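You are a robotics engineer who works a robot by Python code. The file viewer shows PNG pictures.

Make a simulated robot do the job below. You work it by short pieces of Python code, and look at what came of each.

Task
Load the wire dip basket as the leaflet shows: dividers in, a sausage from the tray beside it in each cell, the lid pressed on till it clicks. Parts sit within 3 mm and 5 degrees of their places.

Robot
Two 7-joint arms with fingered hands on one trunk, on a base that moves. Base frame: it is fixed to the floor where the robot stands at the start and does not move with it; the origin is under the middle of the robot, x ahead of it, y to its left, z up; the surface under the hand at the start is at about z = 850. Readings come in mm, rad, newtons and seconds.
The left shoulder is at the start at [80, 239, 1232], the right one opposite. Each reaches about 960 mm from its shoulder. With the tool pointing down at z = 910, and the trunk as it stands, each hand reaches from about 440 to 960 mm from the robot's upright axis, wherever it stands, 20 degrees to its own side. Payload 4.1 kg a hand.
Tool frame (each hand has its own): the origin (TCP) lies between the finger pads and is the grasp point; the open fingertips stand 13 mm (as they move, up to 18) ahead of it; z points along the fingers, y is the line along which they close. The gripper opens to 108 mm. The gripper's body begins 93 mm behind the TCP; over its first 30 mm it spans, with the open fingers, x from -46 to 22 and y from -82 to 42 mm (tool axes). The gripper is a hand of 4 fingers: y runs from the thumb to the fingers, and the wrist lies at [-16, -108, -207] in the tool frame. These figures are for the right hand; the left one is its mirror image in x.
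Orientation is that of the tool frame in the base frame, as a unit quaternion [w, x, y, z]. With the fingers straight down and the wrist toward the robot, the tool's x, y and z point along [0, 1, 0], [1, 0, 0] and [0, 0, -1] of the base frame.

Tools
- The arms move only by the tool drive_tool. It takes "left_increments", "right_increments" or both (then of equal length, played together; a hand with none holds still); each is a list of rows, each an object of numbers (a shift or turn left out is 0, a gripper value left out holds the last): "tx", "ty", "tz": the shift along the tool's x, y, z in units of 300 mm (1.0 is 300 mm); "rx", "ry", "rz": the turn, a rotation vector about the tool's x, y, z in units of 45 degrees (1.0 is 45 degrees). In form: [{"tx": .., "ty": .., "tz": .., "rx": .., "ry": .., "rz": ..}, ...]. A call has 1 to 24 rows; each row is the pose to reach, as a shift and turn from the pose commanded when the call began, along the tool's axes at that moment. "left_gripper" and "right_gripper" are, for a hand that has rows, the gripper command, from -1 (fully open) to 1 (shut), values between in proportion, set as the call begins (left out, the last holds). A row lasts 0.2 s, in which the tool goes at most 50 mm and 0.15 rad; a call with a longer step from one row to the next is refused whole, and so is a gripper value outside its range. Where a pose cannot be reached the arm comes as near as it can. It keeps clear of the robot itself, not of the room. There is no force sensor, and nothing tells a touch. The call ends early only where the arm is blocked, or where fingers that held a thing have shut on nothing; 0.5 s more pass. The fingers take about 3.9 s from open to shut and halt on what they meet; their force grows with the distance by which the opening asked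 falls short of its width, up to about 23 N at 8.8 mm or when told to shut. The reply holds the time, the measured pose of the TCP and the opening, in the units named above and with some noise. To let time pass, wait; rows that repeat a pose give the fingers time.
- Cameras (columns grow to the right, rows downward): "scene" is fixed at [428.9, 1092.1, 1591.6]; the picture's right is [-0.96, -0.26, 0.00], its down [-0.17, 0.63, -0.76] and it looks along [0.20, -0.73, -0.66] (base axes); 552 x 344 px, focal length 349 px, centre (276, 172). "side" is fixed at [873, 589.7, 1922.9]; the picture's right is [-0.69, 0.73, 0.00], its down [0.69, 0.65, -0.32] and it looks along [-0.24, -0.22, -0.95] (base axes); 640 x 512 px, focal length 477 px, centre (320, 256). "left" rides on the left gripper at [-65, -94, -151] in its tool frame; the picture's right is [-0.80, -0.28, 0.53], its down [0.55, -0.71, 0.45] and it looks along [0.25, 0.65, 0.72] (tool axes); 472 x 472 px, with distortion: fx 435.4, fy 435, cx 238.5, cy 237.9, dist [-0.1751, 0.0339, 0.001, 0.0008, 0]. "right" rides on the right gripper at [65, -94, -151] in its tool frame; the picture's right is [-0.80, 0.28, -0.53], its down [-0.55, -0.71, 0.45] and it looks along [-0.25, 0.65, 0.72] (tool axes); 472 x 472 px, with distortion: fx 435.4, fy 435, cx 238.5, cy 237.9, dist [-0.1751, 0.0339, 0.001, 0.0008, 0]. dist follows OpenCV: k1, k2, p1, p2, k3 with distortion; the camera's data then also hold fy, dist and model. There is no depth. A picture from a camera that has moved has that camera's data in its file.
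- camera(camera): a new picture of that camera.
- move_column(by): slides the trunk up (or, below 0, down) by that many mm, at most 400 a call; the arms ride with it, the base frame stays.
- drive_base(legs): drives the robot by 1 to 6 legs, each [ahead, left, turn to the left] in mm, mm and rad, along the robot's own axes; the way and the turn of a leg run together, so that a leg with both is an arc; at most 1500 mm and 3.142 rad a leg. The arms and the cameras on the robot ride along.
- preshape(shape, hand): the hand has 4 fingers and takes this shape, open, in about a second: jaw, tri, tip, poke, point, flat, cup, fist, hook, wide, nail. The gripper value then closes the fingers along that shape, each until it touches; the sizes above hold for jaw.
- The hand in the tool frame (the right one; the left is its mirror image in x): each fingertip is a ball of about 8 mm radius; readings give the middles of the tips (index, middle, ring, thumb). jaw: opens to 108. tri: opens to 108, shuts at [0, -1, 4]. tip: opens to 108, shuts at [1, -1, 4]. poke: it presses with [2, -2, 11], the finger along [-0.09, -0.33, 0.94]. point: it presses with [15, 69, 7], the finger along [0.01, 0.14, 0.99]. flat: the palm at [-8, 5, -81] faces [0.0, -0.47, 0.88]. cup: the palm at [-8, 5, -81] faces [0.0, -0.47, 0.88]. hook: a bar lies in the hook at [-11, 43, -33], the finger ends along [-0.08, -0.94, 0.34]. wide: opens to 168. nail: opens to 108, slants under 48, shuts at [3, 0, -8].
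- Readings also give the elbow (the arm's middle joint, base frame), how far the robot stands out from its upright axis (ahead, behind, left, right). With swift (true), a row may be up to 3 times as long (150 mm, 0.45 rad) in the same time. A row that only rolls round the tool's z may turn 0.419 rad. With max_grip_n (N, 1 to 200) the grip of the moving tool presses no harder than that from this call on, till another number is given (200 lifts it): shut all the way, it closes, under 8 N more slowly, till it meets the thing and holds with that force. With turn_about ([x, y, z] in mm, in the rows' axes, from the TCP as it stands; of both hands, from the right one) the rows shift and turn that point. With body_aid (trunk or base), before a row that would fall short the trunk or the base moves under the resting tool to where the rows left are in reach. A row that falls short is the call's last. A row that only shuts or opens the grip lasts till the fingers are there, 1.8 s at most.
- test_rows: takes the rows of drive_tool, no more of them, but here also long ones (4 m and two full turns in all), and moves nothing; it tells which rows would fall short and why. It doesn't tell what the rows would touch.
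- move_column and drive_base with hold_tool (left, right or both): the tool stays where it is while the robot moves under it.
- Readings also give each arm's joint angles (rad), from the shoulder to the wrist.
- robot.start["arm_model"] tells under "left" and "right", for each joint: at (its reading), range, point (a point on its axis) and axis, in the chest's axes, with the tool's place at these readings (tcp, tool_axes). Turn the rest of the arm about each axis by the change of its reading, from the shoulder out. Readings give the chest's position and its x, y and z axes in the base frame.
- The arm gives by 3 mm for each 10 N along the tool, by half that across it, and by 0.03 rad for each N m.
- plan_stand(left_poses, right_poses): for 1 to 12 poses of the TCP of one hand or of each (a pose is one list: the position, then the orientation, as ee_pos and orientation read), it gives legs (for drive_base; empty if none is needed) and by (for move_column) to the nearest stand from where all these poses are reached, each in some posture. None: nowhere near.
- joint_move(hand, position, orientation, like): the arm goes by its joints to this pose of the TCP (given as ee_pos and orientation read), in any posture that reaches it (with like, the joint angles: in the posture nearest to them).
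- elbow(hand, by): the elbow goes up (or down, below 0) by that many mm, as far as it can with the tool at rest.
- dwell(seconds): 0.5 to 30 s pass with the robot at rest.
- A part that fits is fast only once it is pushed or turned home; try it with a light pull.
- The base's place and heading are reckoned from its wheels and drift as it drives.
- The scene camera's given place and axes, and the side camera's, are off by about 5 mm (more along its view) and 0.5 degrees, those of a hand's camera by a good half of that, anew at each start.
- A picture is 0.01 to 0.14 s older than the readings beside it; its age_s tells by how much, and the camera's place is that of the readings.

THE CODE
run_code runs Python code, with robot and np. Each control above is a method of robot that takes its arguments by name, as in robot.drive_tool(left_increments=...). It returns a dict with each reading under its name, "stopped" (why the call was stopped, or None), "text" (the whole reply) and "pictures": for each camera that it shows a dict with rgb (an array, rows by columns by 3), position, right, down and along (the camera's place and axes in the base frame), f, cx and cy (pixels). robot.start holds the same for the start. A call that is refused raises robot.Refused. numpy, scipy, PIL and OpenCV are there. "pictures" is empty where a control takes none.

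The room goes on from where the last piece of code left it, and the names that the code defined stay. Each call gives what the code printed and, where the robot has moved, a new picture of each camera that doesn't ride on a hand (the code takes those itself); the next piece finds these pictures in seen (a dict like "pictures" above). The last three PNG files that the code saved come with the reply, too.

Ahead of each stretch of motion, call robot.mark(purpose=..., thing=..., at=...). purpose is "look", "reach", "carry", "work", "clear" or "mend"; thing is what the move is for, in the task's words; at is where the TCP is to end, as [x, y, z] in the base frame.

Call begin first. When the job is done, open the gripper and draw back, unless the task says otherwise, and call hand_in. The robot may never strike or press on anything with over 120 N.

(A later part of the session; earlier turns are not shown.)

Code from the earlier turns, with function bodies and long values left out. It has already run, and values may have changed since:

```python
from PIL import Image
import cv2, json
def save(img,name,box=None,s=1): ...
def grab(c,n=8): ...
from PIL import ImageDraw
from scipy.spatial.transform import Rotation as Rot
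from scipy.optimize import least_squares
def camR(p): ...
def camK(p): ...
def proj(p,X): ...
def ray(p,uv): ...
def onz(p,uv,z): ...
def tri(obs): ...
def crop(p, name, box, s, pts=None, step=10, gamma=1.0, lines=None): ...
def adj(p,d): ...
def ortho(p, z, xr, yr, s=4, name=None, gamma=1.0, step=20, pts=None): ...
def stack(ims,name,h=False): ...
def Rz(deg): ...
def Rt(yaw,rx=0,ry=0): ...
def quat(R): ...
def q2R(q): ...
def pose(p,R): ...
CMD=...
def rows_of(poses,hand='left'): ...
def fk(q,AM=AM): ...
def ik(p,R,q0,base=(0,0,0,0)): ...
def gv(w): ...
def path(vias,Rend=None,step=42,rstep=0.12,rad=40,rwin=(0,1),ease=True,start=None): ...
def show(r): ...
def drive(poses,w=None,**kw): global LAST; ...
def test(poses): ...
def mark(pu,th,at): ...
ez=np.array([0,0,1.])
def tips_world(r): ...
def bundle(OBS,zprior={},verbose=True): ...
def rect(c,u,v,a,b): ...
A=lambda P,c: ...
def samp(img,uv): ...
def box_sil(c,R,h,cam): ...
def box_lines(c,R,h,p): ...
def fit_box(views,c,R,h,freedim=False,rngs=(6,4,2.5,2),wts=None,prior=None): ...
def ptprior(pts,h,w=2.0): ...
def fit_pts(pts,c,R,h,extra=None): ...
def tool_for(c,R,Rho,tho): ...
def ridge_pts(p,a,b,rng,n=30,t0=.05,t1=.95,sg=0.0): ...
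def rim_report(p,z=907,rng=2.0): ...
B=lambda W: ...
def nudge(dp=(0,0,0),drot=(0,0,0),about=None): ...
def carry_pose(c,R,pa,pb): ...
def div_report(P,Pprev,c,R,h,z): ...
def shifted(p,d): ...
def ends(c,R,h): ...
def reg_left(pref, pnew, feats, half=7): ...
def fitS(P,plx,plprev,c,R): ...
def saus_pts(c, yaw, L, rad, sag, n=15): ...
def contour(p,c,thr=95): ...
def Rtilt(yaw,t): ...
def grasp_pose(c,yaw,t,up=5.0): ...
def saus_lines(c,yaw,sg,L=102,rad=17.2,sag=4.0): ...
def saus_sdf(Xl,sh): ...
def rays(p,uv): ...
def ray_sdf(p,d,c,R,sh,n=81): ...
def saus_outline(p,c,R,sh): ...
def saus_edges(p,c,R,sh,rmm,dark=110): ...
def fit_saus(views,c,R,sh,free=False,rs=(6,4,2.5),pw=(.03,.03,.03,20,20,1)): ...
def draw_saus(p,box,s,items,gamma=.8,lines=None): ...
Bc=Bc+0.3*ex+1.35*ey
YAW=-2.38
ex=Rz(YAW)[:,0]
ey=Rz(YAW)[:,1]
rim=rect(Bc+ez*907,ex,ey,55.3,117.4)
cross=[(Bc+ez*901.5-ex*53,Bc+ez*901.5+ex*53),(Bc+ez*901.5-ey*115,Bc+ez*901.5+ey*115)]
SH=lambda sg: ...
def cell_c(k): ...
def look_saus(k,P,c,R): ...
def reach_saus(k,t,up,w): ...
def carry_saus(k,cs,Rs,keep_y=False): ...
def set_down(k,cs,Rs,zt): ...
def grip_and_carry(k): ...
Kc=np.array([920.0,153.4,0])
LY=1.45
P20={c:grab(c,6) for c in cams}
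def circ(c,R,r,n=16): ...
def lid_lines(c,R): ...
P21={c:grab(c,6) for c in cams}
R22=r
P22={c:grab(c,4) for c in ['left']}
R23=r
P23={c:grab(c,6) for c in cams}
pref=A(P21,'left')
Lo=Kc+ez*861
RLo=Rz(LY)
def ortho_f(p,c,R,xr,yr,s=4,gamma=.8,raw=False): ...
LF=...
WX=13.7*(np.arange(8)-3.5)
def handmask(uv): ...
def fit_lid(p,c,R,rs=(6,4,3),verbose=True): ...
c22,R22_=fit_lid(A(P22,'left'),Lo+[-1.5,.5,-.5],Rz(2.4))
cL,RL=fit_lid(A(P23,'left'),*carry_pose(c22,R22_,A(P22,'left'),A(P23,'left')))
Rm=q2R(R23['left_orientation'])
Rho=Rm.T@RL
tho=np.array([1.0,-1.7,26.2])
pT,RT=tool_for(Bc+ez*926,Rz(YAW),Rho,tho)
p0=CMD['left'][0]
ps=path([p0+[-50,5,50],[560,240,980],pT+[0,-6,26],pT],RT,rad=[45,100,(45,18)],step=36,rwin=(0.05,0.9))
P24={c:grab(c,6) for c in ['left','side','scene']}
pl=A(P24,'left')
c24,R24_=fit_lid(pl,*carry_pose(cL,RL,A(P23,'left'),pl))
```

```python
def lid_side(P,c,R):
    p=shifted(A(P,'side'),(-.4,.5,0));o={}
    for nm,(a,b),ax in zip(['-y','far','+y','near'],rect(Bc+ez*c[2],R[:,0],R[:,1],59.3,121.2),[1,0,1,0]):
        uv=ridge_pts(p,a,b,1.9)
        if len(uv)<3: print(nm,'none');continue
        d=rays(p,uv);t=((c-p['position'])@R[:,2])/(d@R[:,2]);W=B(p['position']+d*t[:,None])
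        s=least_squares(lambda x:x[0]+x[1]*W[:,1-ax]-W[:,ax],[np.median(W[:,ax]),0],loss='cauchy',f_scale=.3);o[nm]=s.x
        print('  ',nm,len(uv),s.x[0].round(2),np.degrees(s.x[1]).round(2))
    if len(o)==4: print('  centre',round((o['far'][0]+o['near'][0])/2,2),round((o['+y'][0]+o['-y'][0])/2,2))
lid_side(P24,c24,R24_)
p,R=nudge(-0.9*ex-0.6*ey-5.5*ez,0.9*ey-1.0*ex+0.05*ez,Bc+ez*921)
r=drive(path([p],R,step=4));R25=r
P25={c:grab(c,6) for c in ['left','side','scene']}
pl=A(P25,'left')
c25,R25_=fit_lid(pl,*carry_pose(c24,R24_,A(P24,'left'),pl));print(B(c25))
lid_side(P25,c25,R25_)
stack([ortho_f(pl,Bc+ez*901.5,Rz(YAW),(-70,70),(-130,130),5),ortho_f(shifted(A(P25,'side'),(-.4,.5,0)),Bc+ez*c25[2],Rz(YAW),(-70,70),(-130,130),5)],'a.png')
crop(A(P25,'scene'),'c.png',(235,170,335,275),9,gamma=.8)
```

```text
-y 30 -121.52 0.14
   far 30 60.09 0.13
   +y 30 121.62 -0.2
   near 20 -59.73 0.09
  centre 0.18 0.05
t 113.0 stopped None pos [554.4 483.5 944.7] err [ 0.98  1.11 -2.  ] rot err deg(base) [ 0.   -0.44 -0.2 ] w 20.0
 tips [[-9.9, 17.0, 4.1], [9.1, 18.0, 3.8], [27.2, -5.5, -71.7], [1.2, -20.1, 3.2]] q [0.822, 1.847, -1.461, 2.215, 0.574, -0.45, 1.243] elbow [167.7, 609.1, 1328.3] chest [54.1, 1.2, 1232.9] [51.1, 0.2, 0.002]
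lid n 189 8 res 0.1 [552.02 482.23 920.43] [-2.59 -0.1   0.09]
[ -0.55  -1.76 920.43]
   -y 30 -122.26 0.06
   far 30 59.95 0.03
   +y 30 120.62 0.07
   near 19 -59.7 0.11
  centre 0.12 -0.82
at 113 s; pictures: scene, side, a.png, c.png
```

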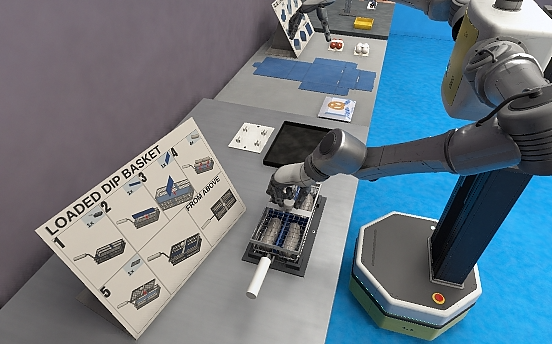

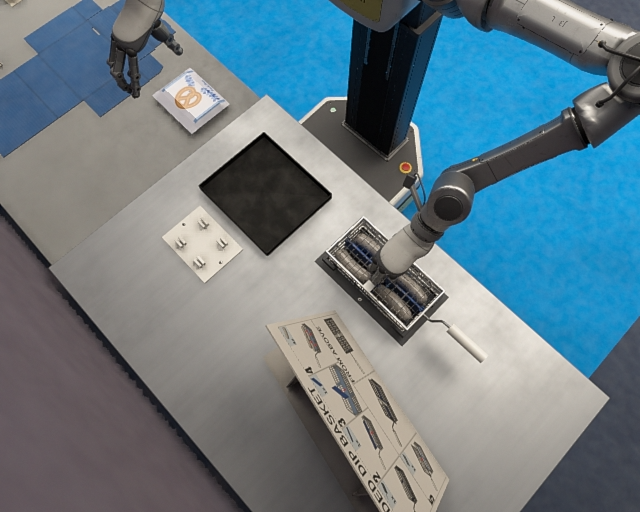

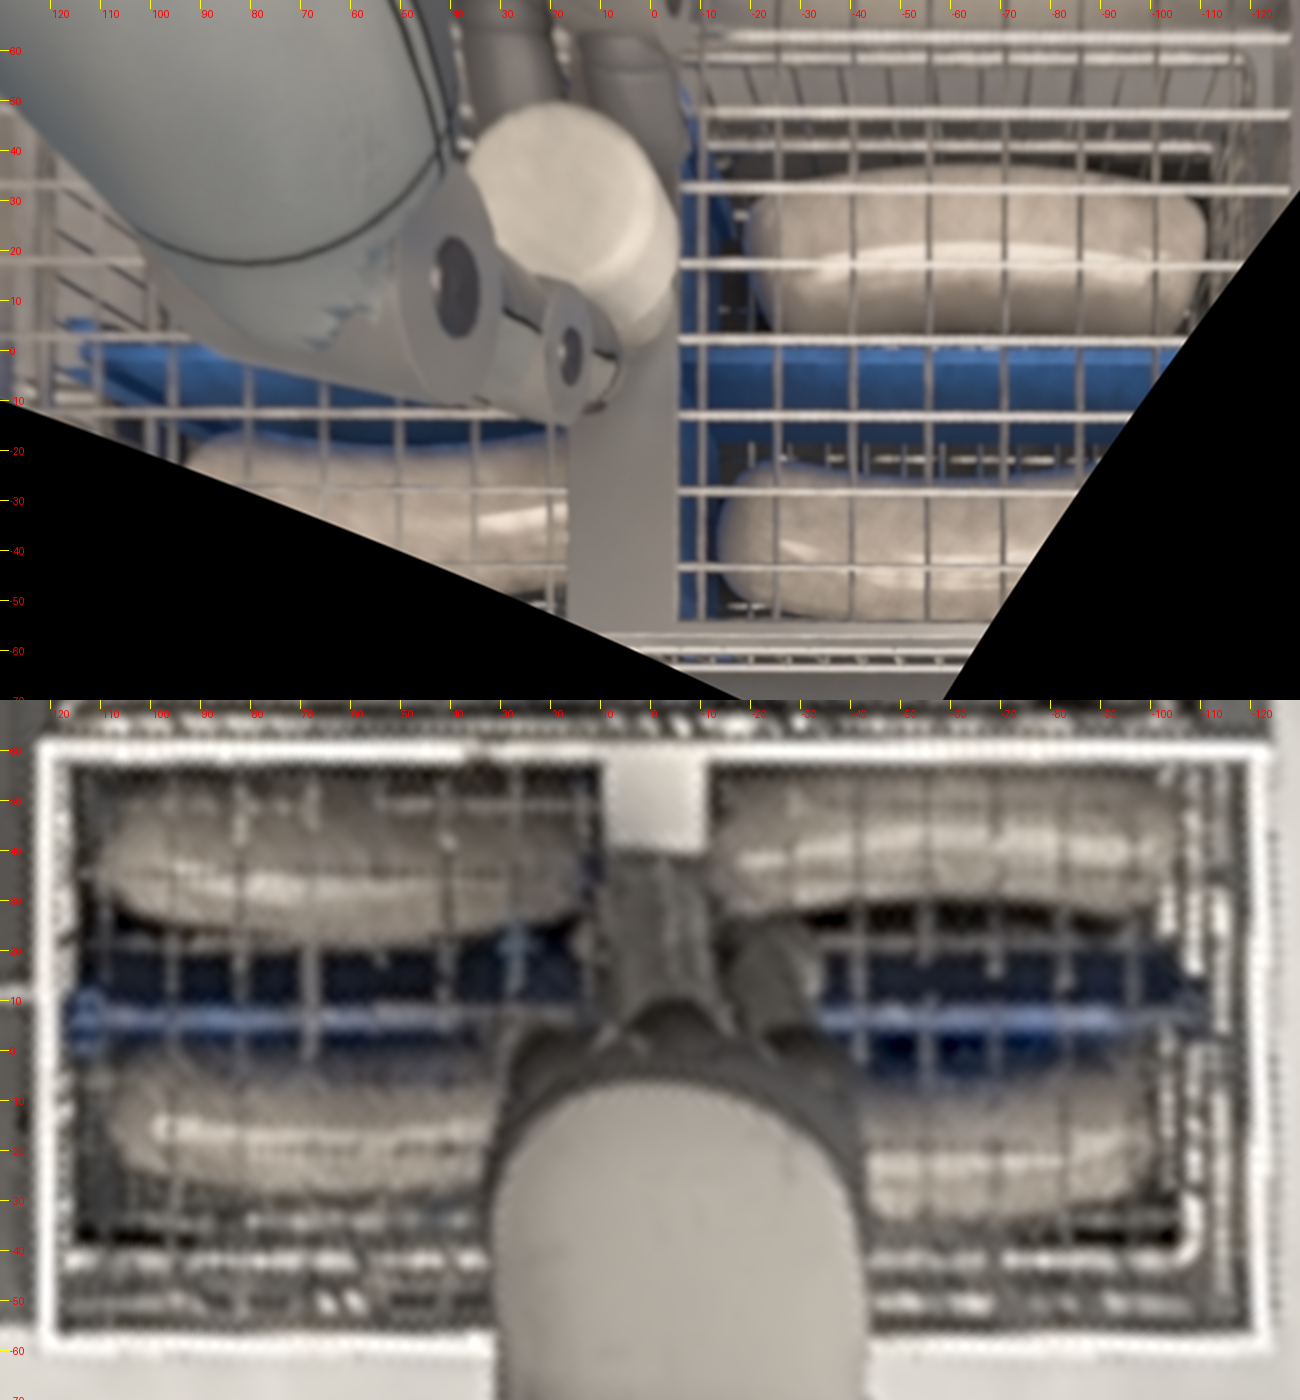

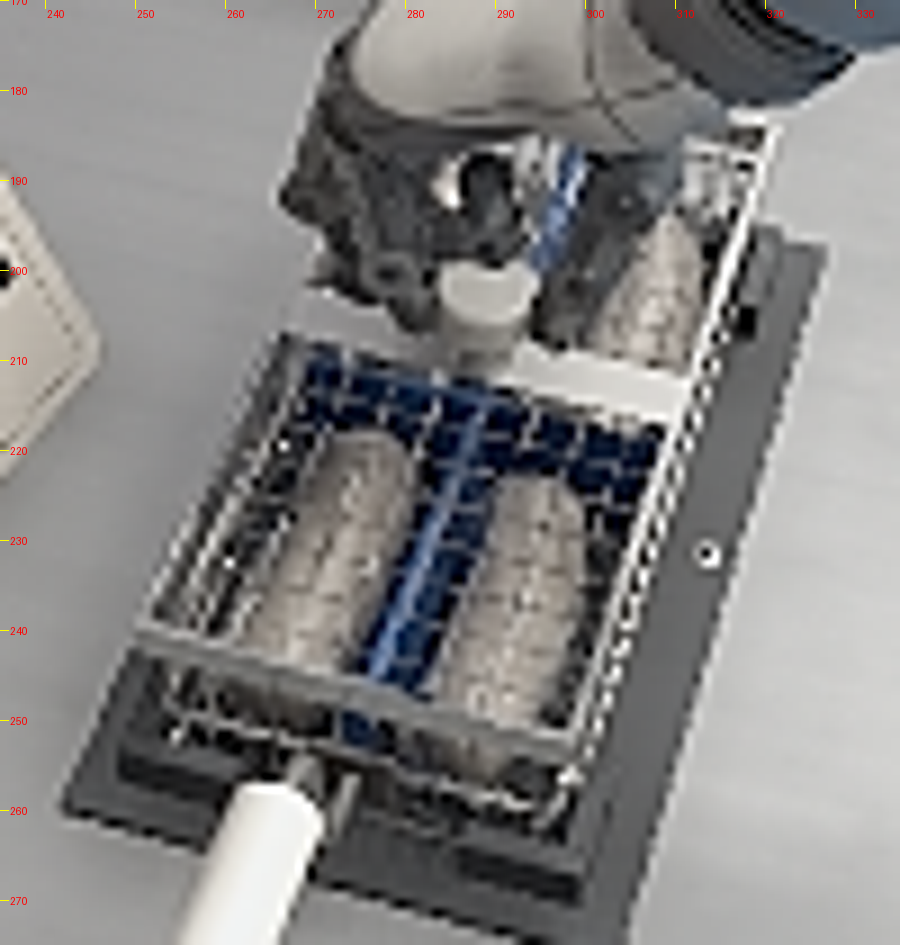

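```python
p,R=nudge(-0.3*ex+0.6*ey,0.1*ez,Bc+ez*915)
r=drive([(p-d*ez,R) for d in (1.5,4,6.5,9)]);R26=r
def lid_look(Pprev,c,R):
    P={q:grab(q,6) for q in ['left','side','scene']}
    pl=A(P,'left')
    c,R=fit_lid(pl,*carry_pose(c,R,A(Pprev,'left'),pl));print(B(c),'in cam',camR(pl)@(c-pl['position']))
    lid_side(P,c,R)
    stack([ortho_f(pl,c-R[:,2]*9,R,(-75,70),(-130,130),5),ortho_f(shifted(A(P,'side'),(-.4,.5,0)),Bc+ez*c[2],Rz(YAW),(-70,80),(-130,130),5)],'a.png')
    crop(A(P,'scene'),'c.png',(235,170,335,275),9,gamma=.8)
    return P,c,R
P26,c26,R26_=lid_look(P25,c25,R25_)
```

```text
t 114.3 stopped None pos [554.  483.4 937.3] err [ 0.86  0.4  -0.4 ] rot err deg(base) [ 0.   -0.44 -0.14] w 20.0
 tips [[-9.9, 17.0, 4.1], [8.9, 16.3, 4.2], [27.2, -5.5, -71.7], [1.2, -20.1, 3.2]] q [0.805, 1.831, -1.461, 2.199, 0.536, -0.445, 1.271] elbow [172.2, 608.9, 1322.7] chest [53.9, 1.4, 1232.9] [51.1, 0.2, 0.002]
lid n 196 11 res 0.13 [552.8  485.58 910.41] [-2.65 -0.26  0.39]
[  0.09   1.62 910.41] in cam [ 15.87  49.52 202.18]
   -y 30 -122.23 -0.08
   far 30 59.42 0.17
   +y 30 121.01 -0.03
   near 21 -60.12 0.06
  centre -0.35 -0.61
at 114 s; pictures: scene, side, a.png, c.png
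```

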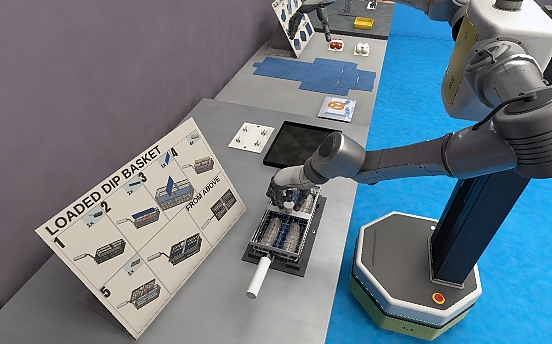

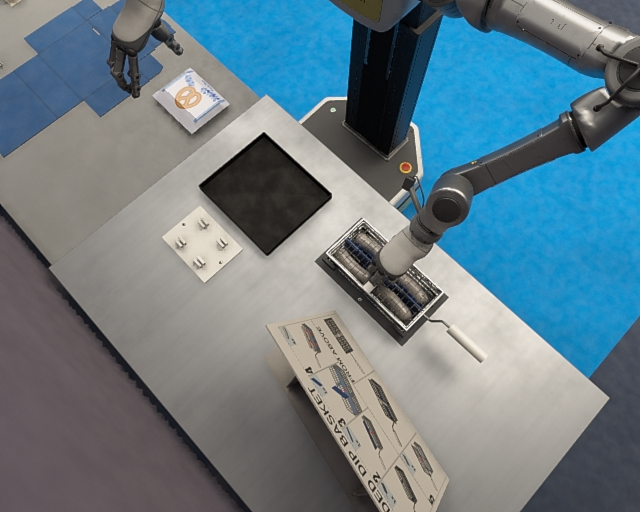

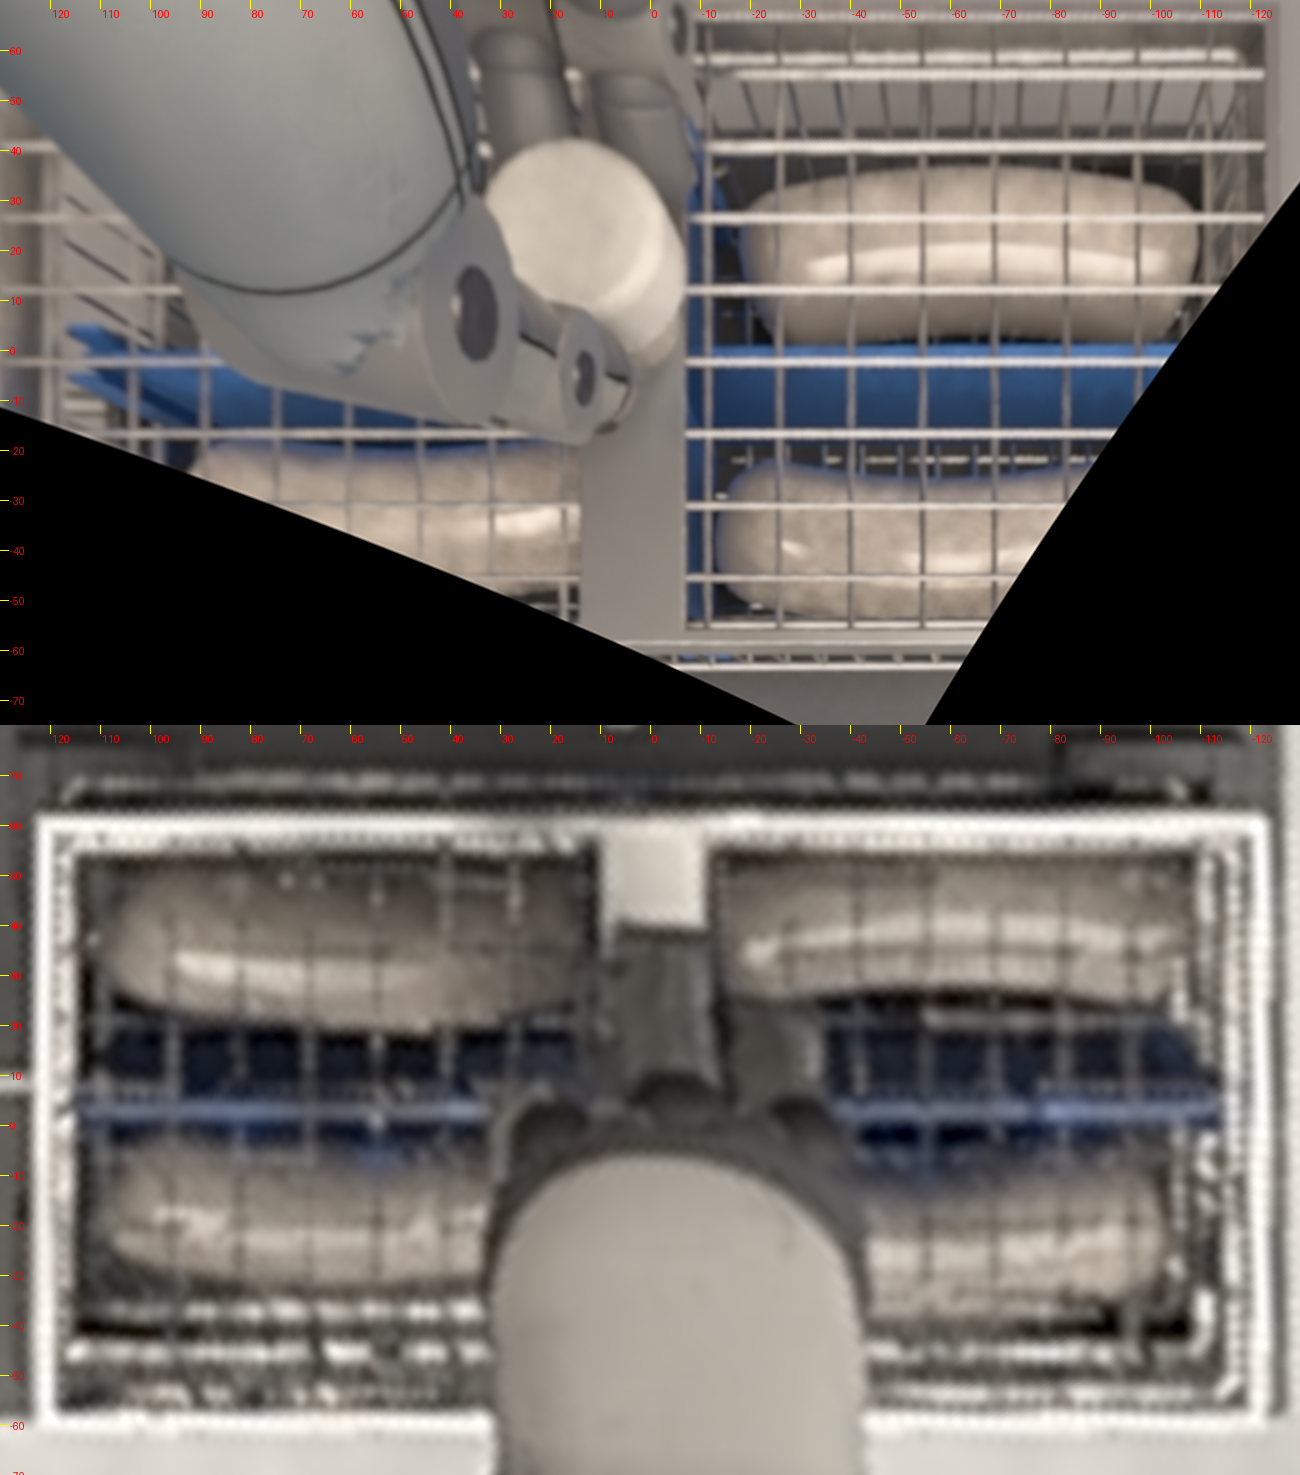

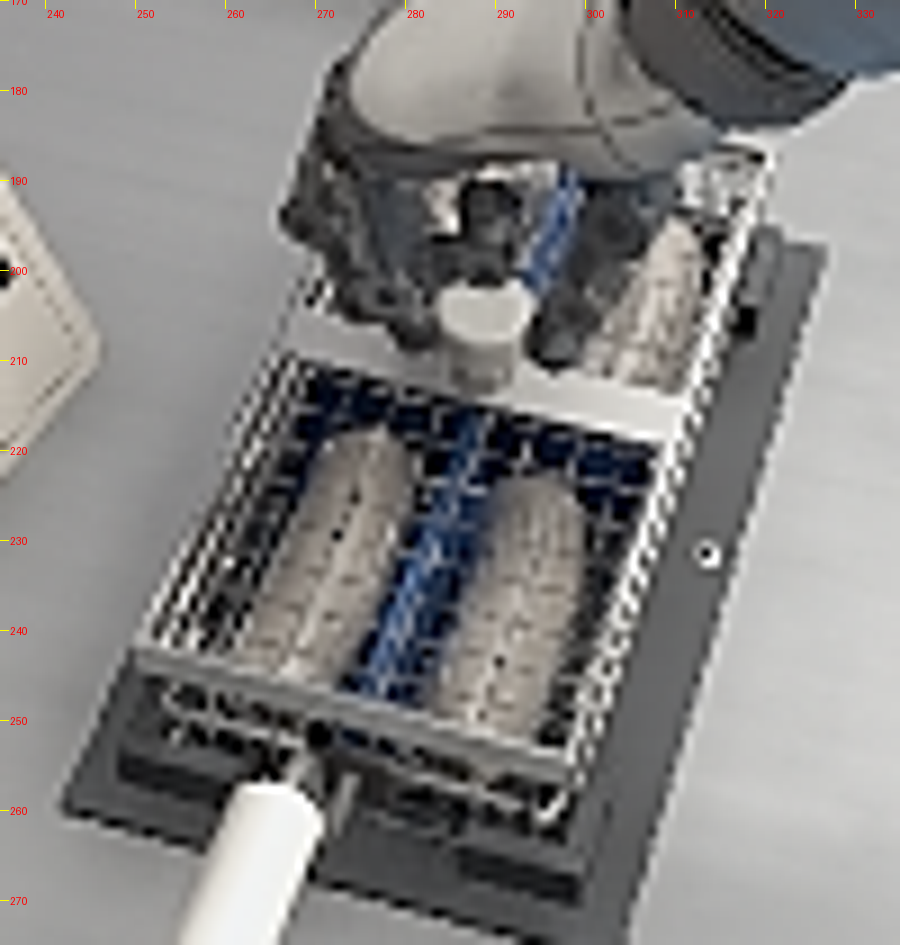

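```python
def rim_in_lid(P,c,R):
    pl=A(P,'left');o=[]
    for x in (55.2,-55.2):
        uv=ridge_pts(pl,c+R@[x,-105,-4],c+R@[x,-20,-4],2.6,30)
        if len(uv)<2: o.append(np.nan);continue
        d=rays(pl,uv);t=((c-4*R[:,2]-pl['position'])@R[:,2])/(d@R[:,2]);W=(pl['position']+d*t[:,None]-c)@R;o.append(np.median(W[:,0]))
    cam=(pl['position']-c)@R;h=cam[2]+4
    print('  rim seen at',np.round(o,2),'-> rim centre below lid plane',round(4-h*(1-110.4/(o[0]-o[1])),2),'cam in lid',cam)
rim_in_lid(P26,c26,R26_)
p,R=CMD['left'];pS=p.copy()
mark('work','lid',p-3*ez)
r=drive([(p-d*ez,R) for d in (2,4,6,8,9)],0,max_grip_n=23);R27=r
P27,c27,R27_=lid_look(P26,c26,R26_)
rim_in_lid(P27,c27,R27_)
```

```text
rim seen at [54.36   nan] -> rim centre below lid plane nan cam in lid [-93.28 -62.81 175.88]
t 115.8 stopped None pos [553.8 483.6 935.4] err [0.66 0.6  6.7 ] rot err deg(base) [ 0.17 -0.28 -0.14] w 20.2
 tips [[-10.4, 15.7, 4.9], [9.5, 16.6, 2.5], [27.2, -5.5, -71.7], [1.2, -20.1, 3.2]] q [0.801, 1.824, -1.461, 2.192, 0.538, -0.443, 1.269] elbow [175.1, 613.1, 1320.2] chest [51.7, 0.6, 1231.7] [51.1, 0.2, 0.002]
lid n 198 11 res 0.12 [552.61 484.36 910.02] [-2.91 -0.24  0.09]
[ -0.05   0.39 910.02] in cam [ 15.43  48.87 201.05]
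   -y 30 -122.76 -0.26
   far 30 59.51 0.64
   +y 23 120.19 -0.49
   near 22 -59.95 0.4
  centre -0.22 -1.29
  rim seen at [ 55.33 -55.27] -> rim centre below lid plane 3.69 cam in lid [-92.67 -64.1  174.22]
at 116 s; pictures: scene, side, a.png, c.png
```

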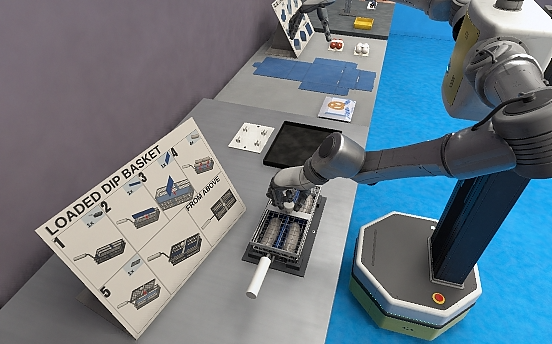

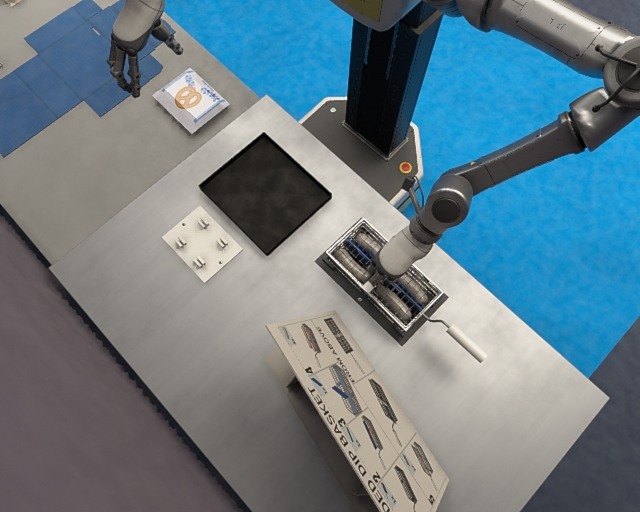

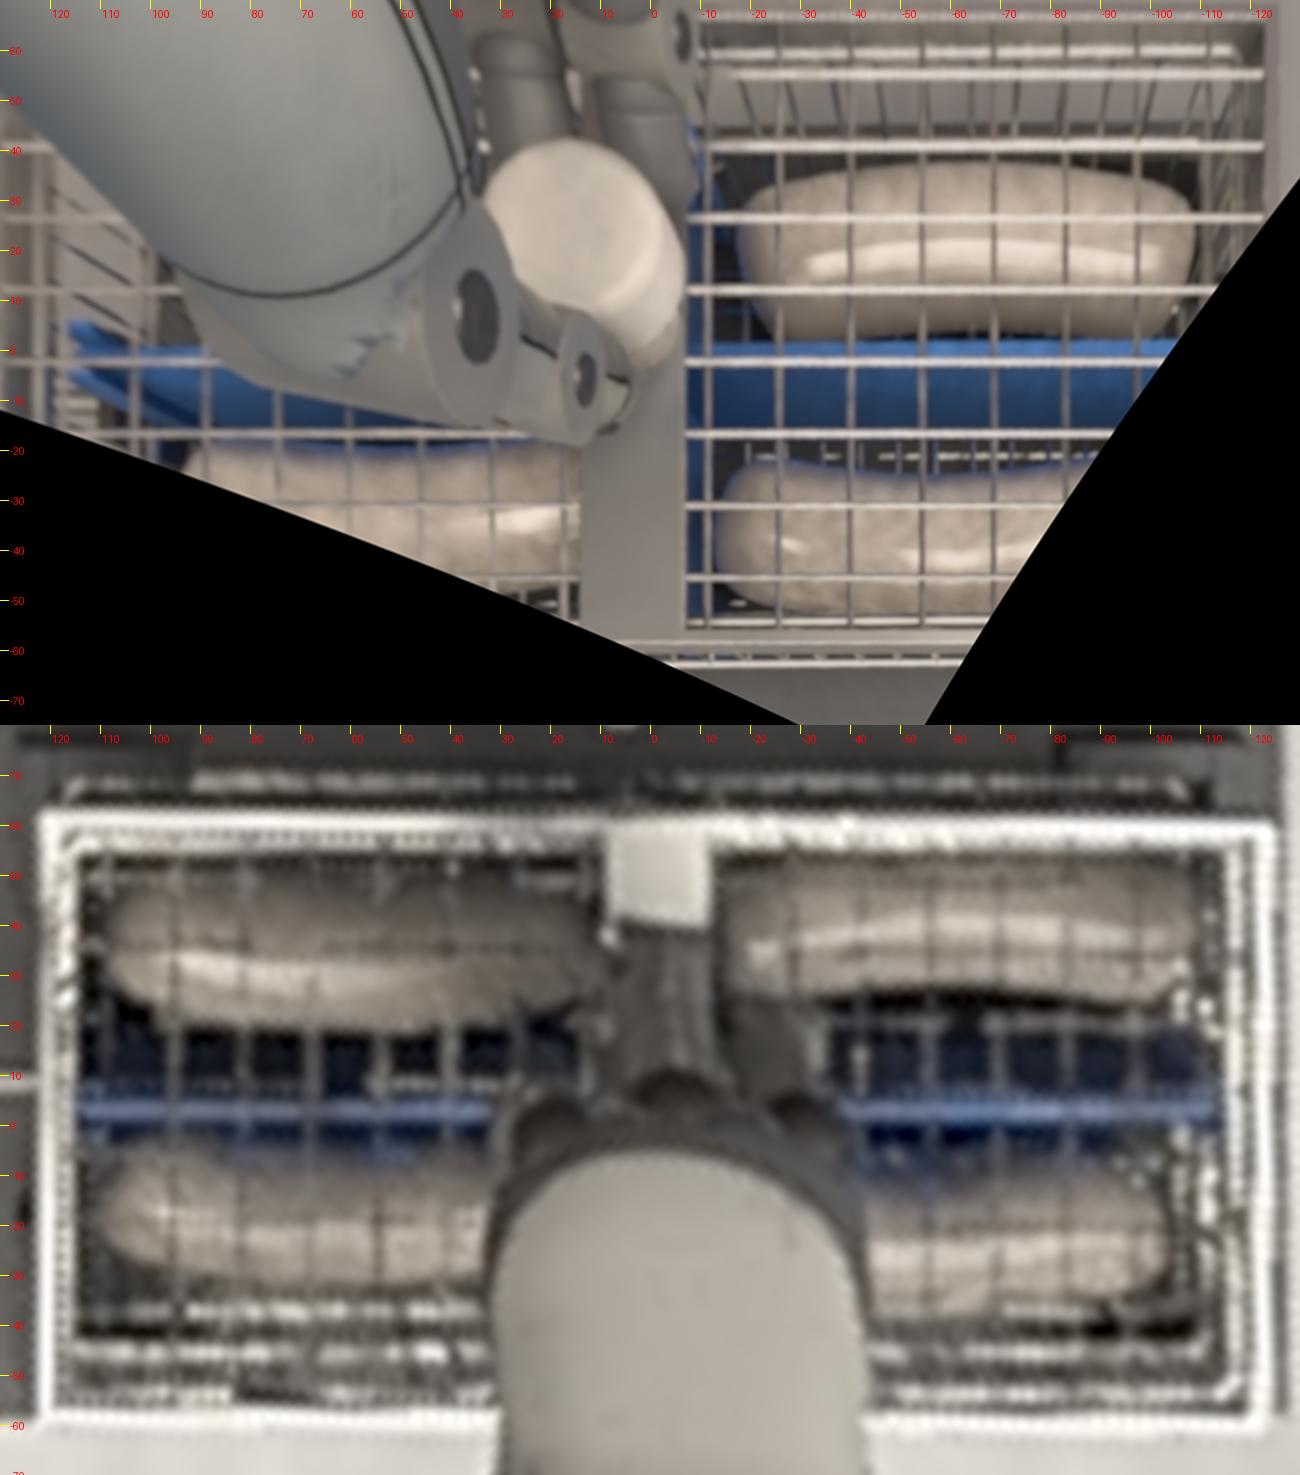

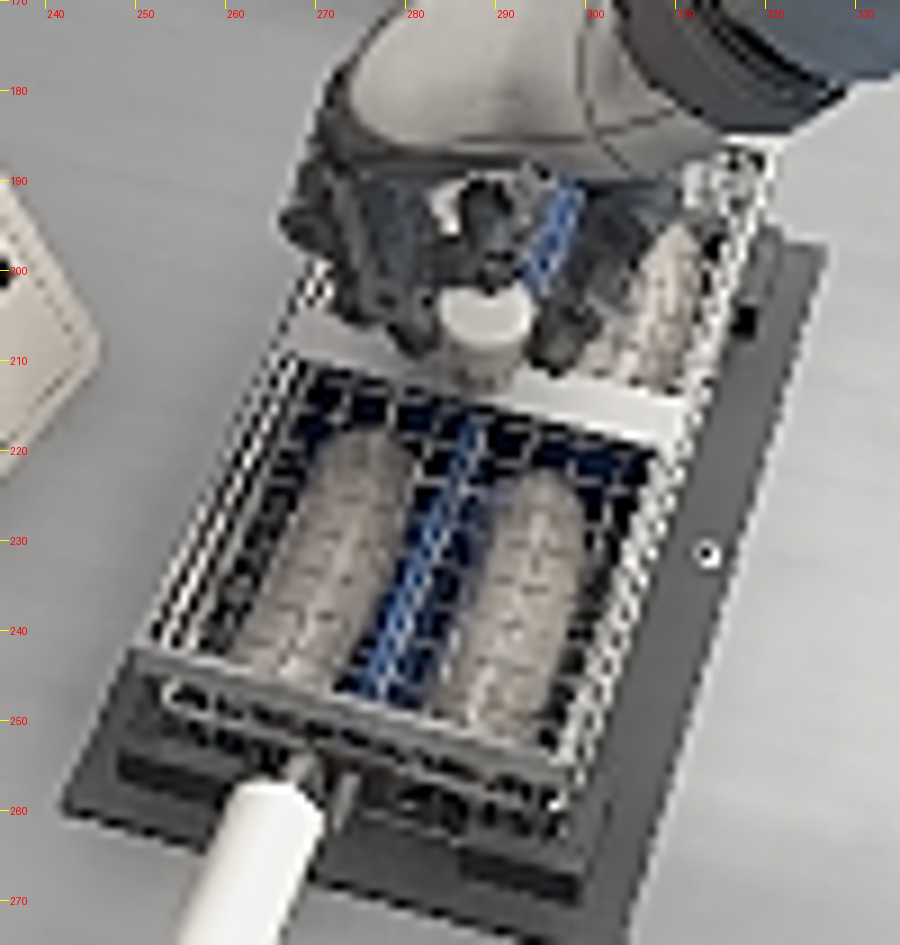

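```python
R=CMD['left'][1]
r=drive([(pS-d*ez,R) for d in (11,12)]);R28=r
P28={q:grab(q,5) for q in ['left','side','scene']}
c28,R28_=fit_lid(A(P28,'left'),*carry_pose(c27,R27_,A(P27,'left'),A(P28,'left')));rim_in_lid(P28,c28,R28_);lid_side(P28,c28,R28_)
mark('work','lid',pS+4*ez)
r=drive([(pS+d*ez,R) for d in (-7,-2,1.5,4)]);R29=r
P29,c29,R29_=lid_look(P26,c26,R26_)
rim_in_lid(P29,c29,R29_)
stack([ortho_f(A(P28,'left'),c28-R28_[:,2]*9,R28_,(-75,70),(-130,130),5),ortho_f(A(P29,'left'),c29-R29_[:,2]*9,R29_,(-75,70),(-130,130),5)],'a.png')
stack([crop(A(P_,'scene'),None,(235,170,335,305),7,gamma=.8) for P_ in (P28,P29)],'c.png',True)
```

```text
t 116.7 stopped None pos [555.1 482.8 933.7] err [ 1.96 -0.2   8.  ] rot err deg(base) [ 0.09 -0.36 -0.22] w 19.9
 tips [[-10.4, 15.7, 4.9], [9.5, 16.6, 2.5], [27.2, -5.5, -71.7], [1.2, -20.1, 3.2]] q [0.796, 1.82, -1.459, 2.189, 0.527, -0.442, 1.276] elbow [176.3, 612.0, 1321.8] chest [51.3, 0.5, 1231.7] [51.1, 0.2, 0.002]
lid n 198 11 res 0.14 [552.83 484.77 908.94] [-3.02 -0.39 -0.05]
  rim seen at [ 56.16 -55.  ] -> rim centre below lid plane 2.78 cam in lid [-92.78 -65.07 173.88]
   -y 30 -122.22 -0.5
   far 30 59.45 0.6
   +y 30 120.85 -0.22
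   near 19 -60.34 0.32
  centre -0.45 -0.69
t 118.0 stopped None pos [552.5 482.3 938. ] err [-0.64 -0.7  -3.7 ] rot err deg(base) [-0.06 -0.03 -0.38] w 18.7
 tips [[-9.9, 17.0, 4.6], [10.2, 17.6, 4.4], [27.2, -5.5, -71.7], [0.6, -18.6, 2.9]] q [0.805, 1.838, -1.456, 2.21, 0.557, -0.45, 1.257] elbow [171.1, 609.6, 1324.9] chest [54.1, 2.8, 1232.4] [51.1, 0.2, 0.002]
lid n 198 11 res 0.15 [551.02 483.19 912.02] [-2.85  0.23 -1.1 ]
[ -1.59  -0.84 912.02] in cam [ 16.25  49.14 202.9 ]
   -y 30 -123.51 -0.11
   far 30 58.87 0.28
   +y 30 119.57 -0.17
   near 21 -60.85 0.02
  centre -0.99 -1.97
  rim seen at [ 56.13 -55.04] -> rim centre below lid plane 2.75 cam in lid [-94.25 -66.41 174.79]
at 118 s; pictures: scene, side, a.png, c.png
```

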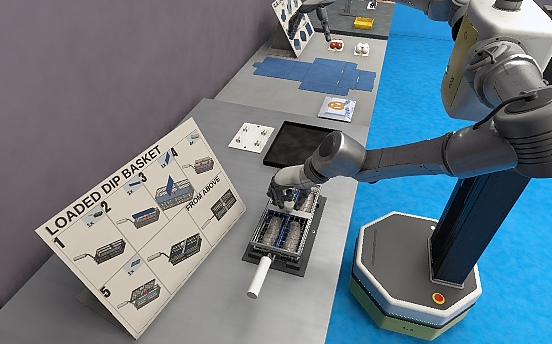

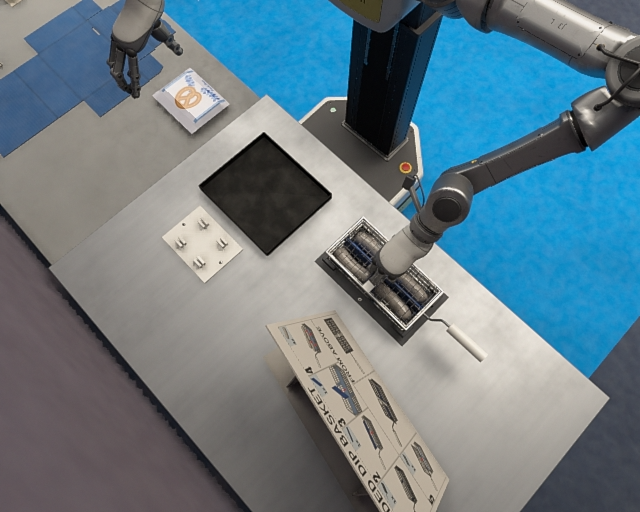

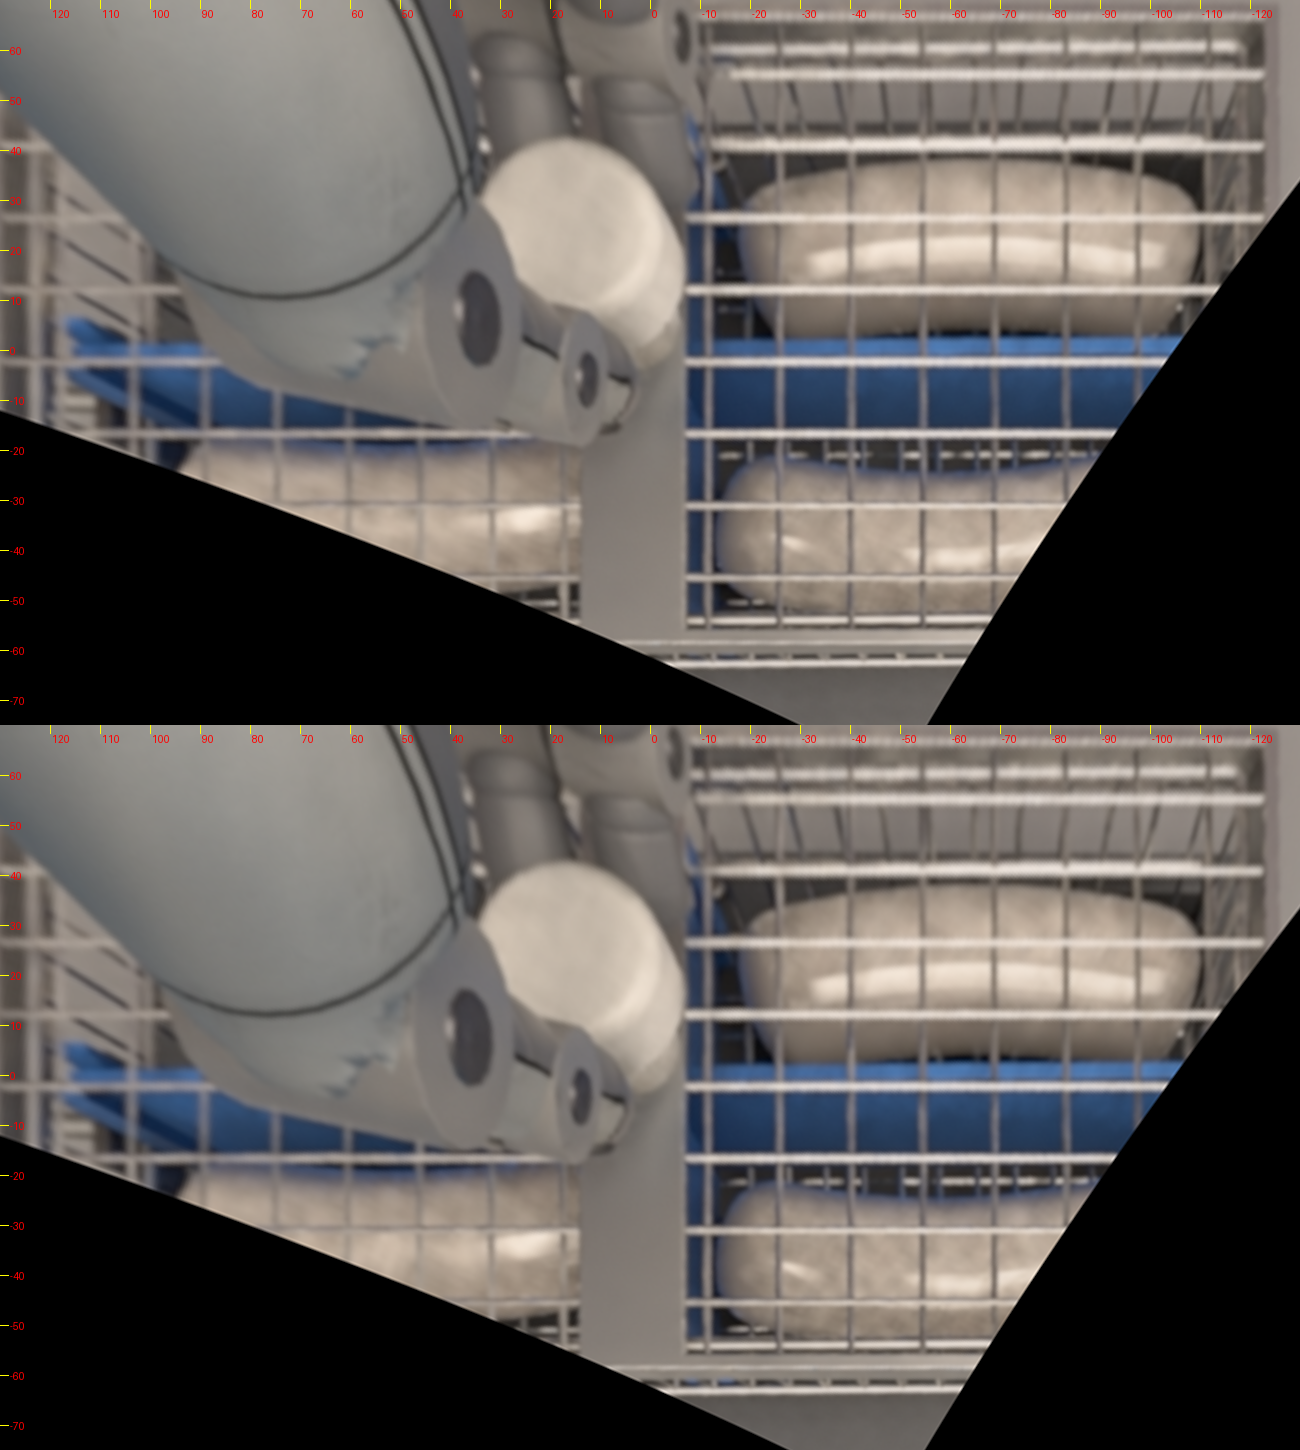

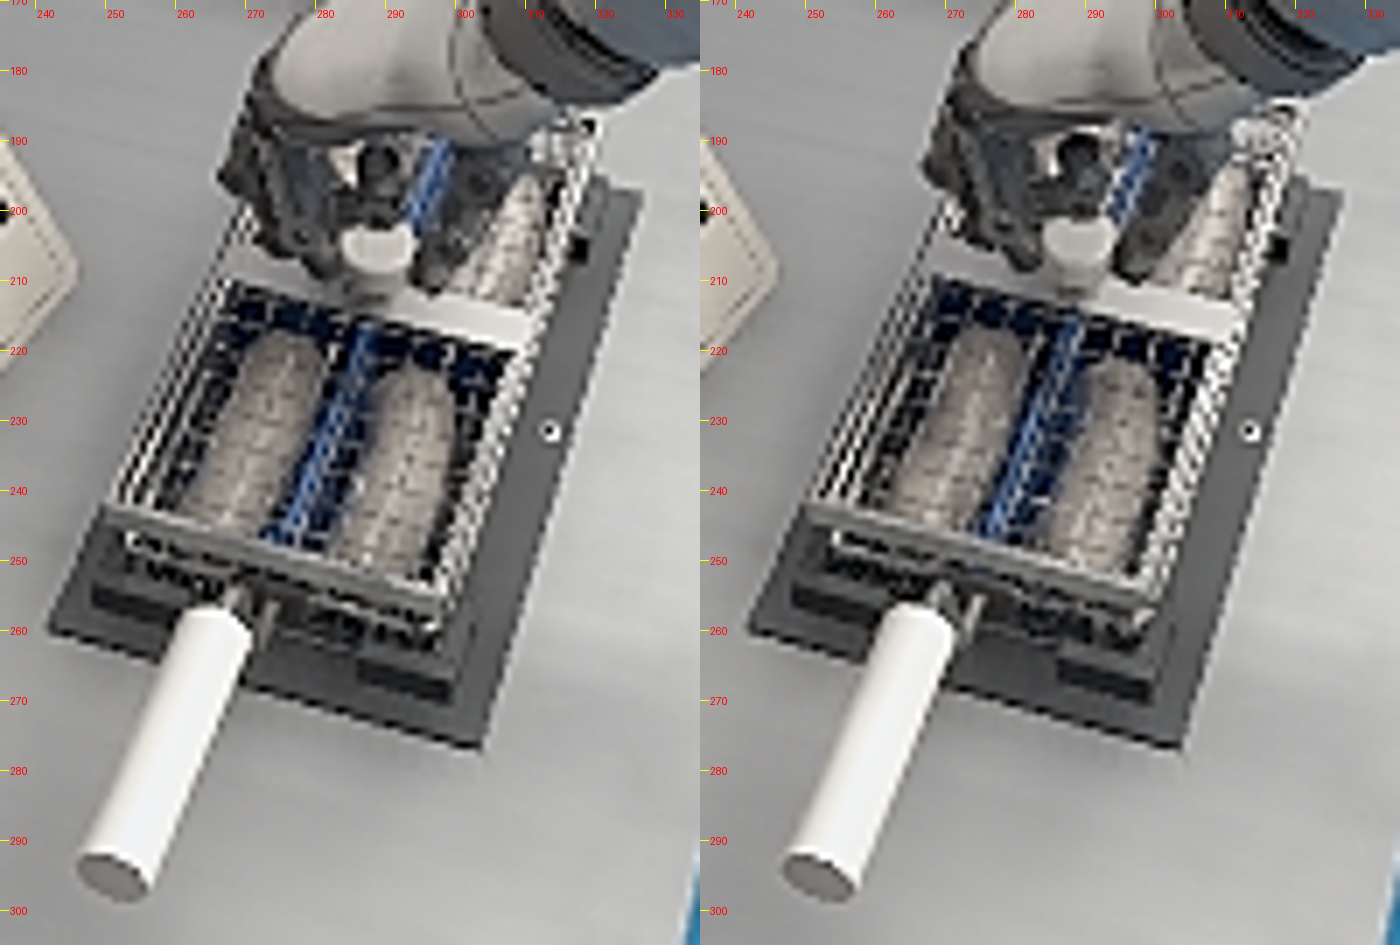

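```python
R=CMD['left'][1]
mark('work','lid',pS-3*ez)
r=drive([(pS+d*ez,R) for d in (1,-1.5,-3)])
mark('clear','lid',pS+[-15,-90,170])
r=drive([CMD['left']],48)
ps=path([pS+ez*85,pS+[-15,-90,170]],rad=[(45,60)],step=32)
if test(ps): r=drive(ps,108)
PF={q:grab(q,8) for q in ['left','side','scene']}
pl=A(PF,'left')
crop(pl,'a.png',(130,200,472,472),3.4,gamma=.8)
ortho(A(PF,'side'),909,(460,660),(330,640),4,'b.png',gamma=.8)
crop(A(PF,'scene'),'c.png',(235,165,335,305),8,gamma=.8)
lid_side(PF,Bc+ez*909.5,Rz(-2.8))
```

```text
t 119.2 stopped None pos [554.4 481.  935.3] err [ 1.26 -2.    0.6 ] rot err deg(base) [ 0.01 -0.12 -0.38] w 18.7
 tips [[-9.9, 17.0, 4.6], [10.2, 17.6, 4.4], [27.2, -5.5, -71.7], [0.6, -18.6, 2.9]] q [0.794, 1.829, -1.454, 2.203, 0.536, -0.447, 1.272] elbow [173.5, 612.6, 1323.6] chest [53.8, 3.3, 1233.3] [51.1, 0.2, 0.002]
t 120.9 stopped None pos [554.2 481.4 935.4] err [ 1.06 -1.6   0.7 ] rot err deg(base) [-0.06 -0.03 -0.38] w 47.8
 tips [[-8.2, 30.7, 5.0], [9.1, 31.9, 3.4], [27.6, -7.6, -60.3], [2.7, -32.0, 3.1]] q [0.798, 1.829, -1.456, 2.201, 0.545, -0.447, 1.265] elbow [173.5, 612.6, 1323.6] chest [53.5, 2.9, 1233.3] [51.1, 0.2, 0.002]
9 every row is in reach
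t 123.0 stopped None pos [ 538.   393.8 1106.5] err [-0.14  0.8  -1.2 ] rot err deg(base) [-0.06 -0.03 -0.22] w 105.6
 tips [[-9.2, 61.1, 4.3], [8.9, 60.7, 3.4], [27.6, -7.6, -60.3], [6.8, -61.3, 1.3]] q [1.096, 1.958, -1.154, 2.512, 1.171, -0.867, 1.049] elbow [138.8, 600.1, 1371.2] chest [54.2, 2.3, 1231.3] [51.1, 0.2, 0.002]
   -y 30 -123.8 0.18
   far 28 59.24 0.07
   +y 30 119.22 0.23
   near 28 -60.1 -0.25
  centre -0.43 -2.29
at 123 s; pictures: scene, side, a.png, b.png, c.png
```

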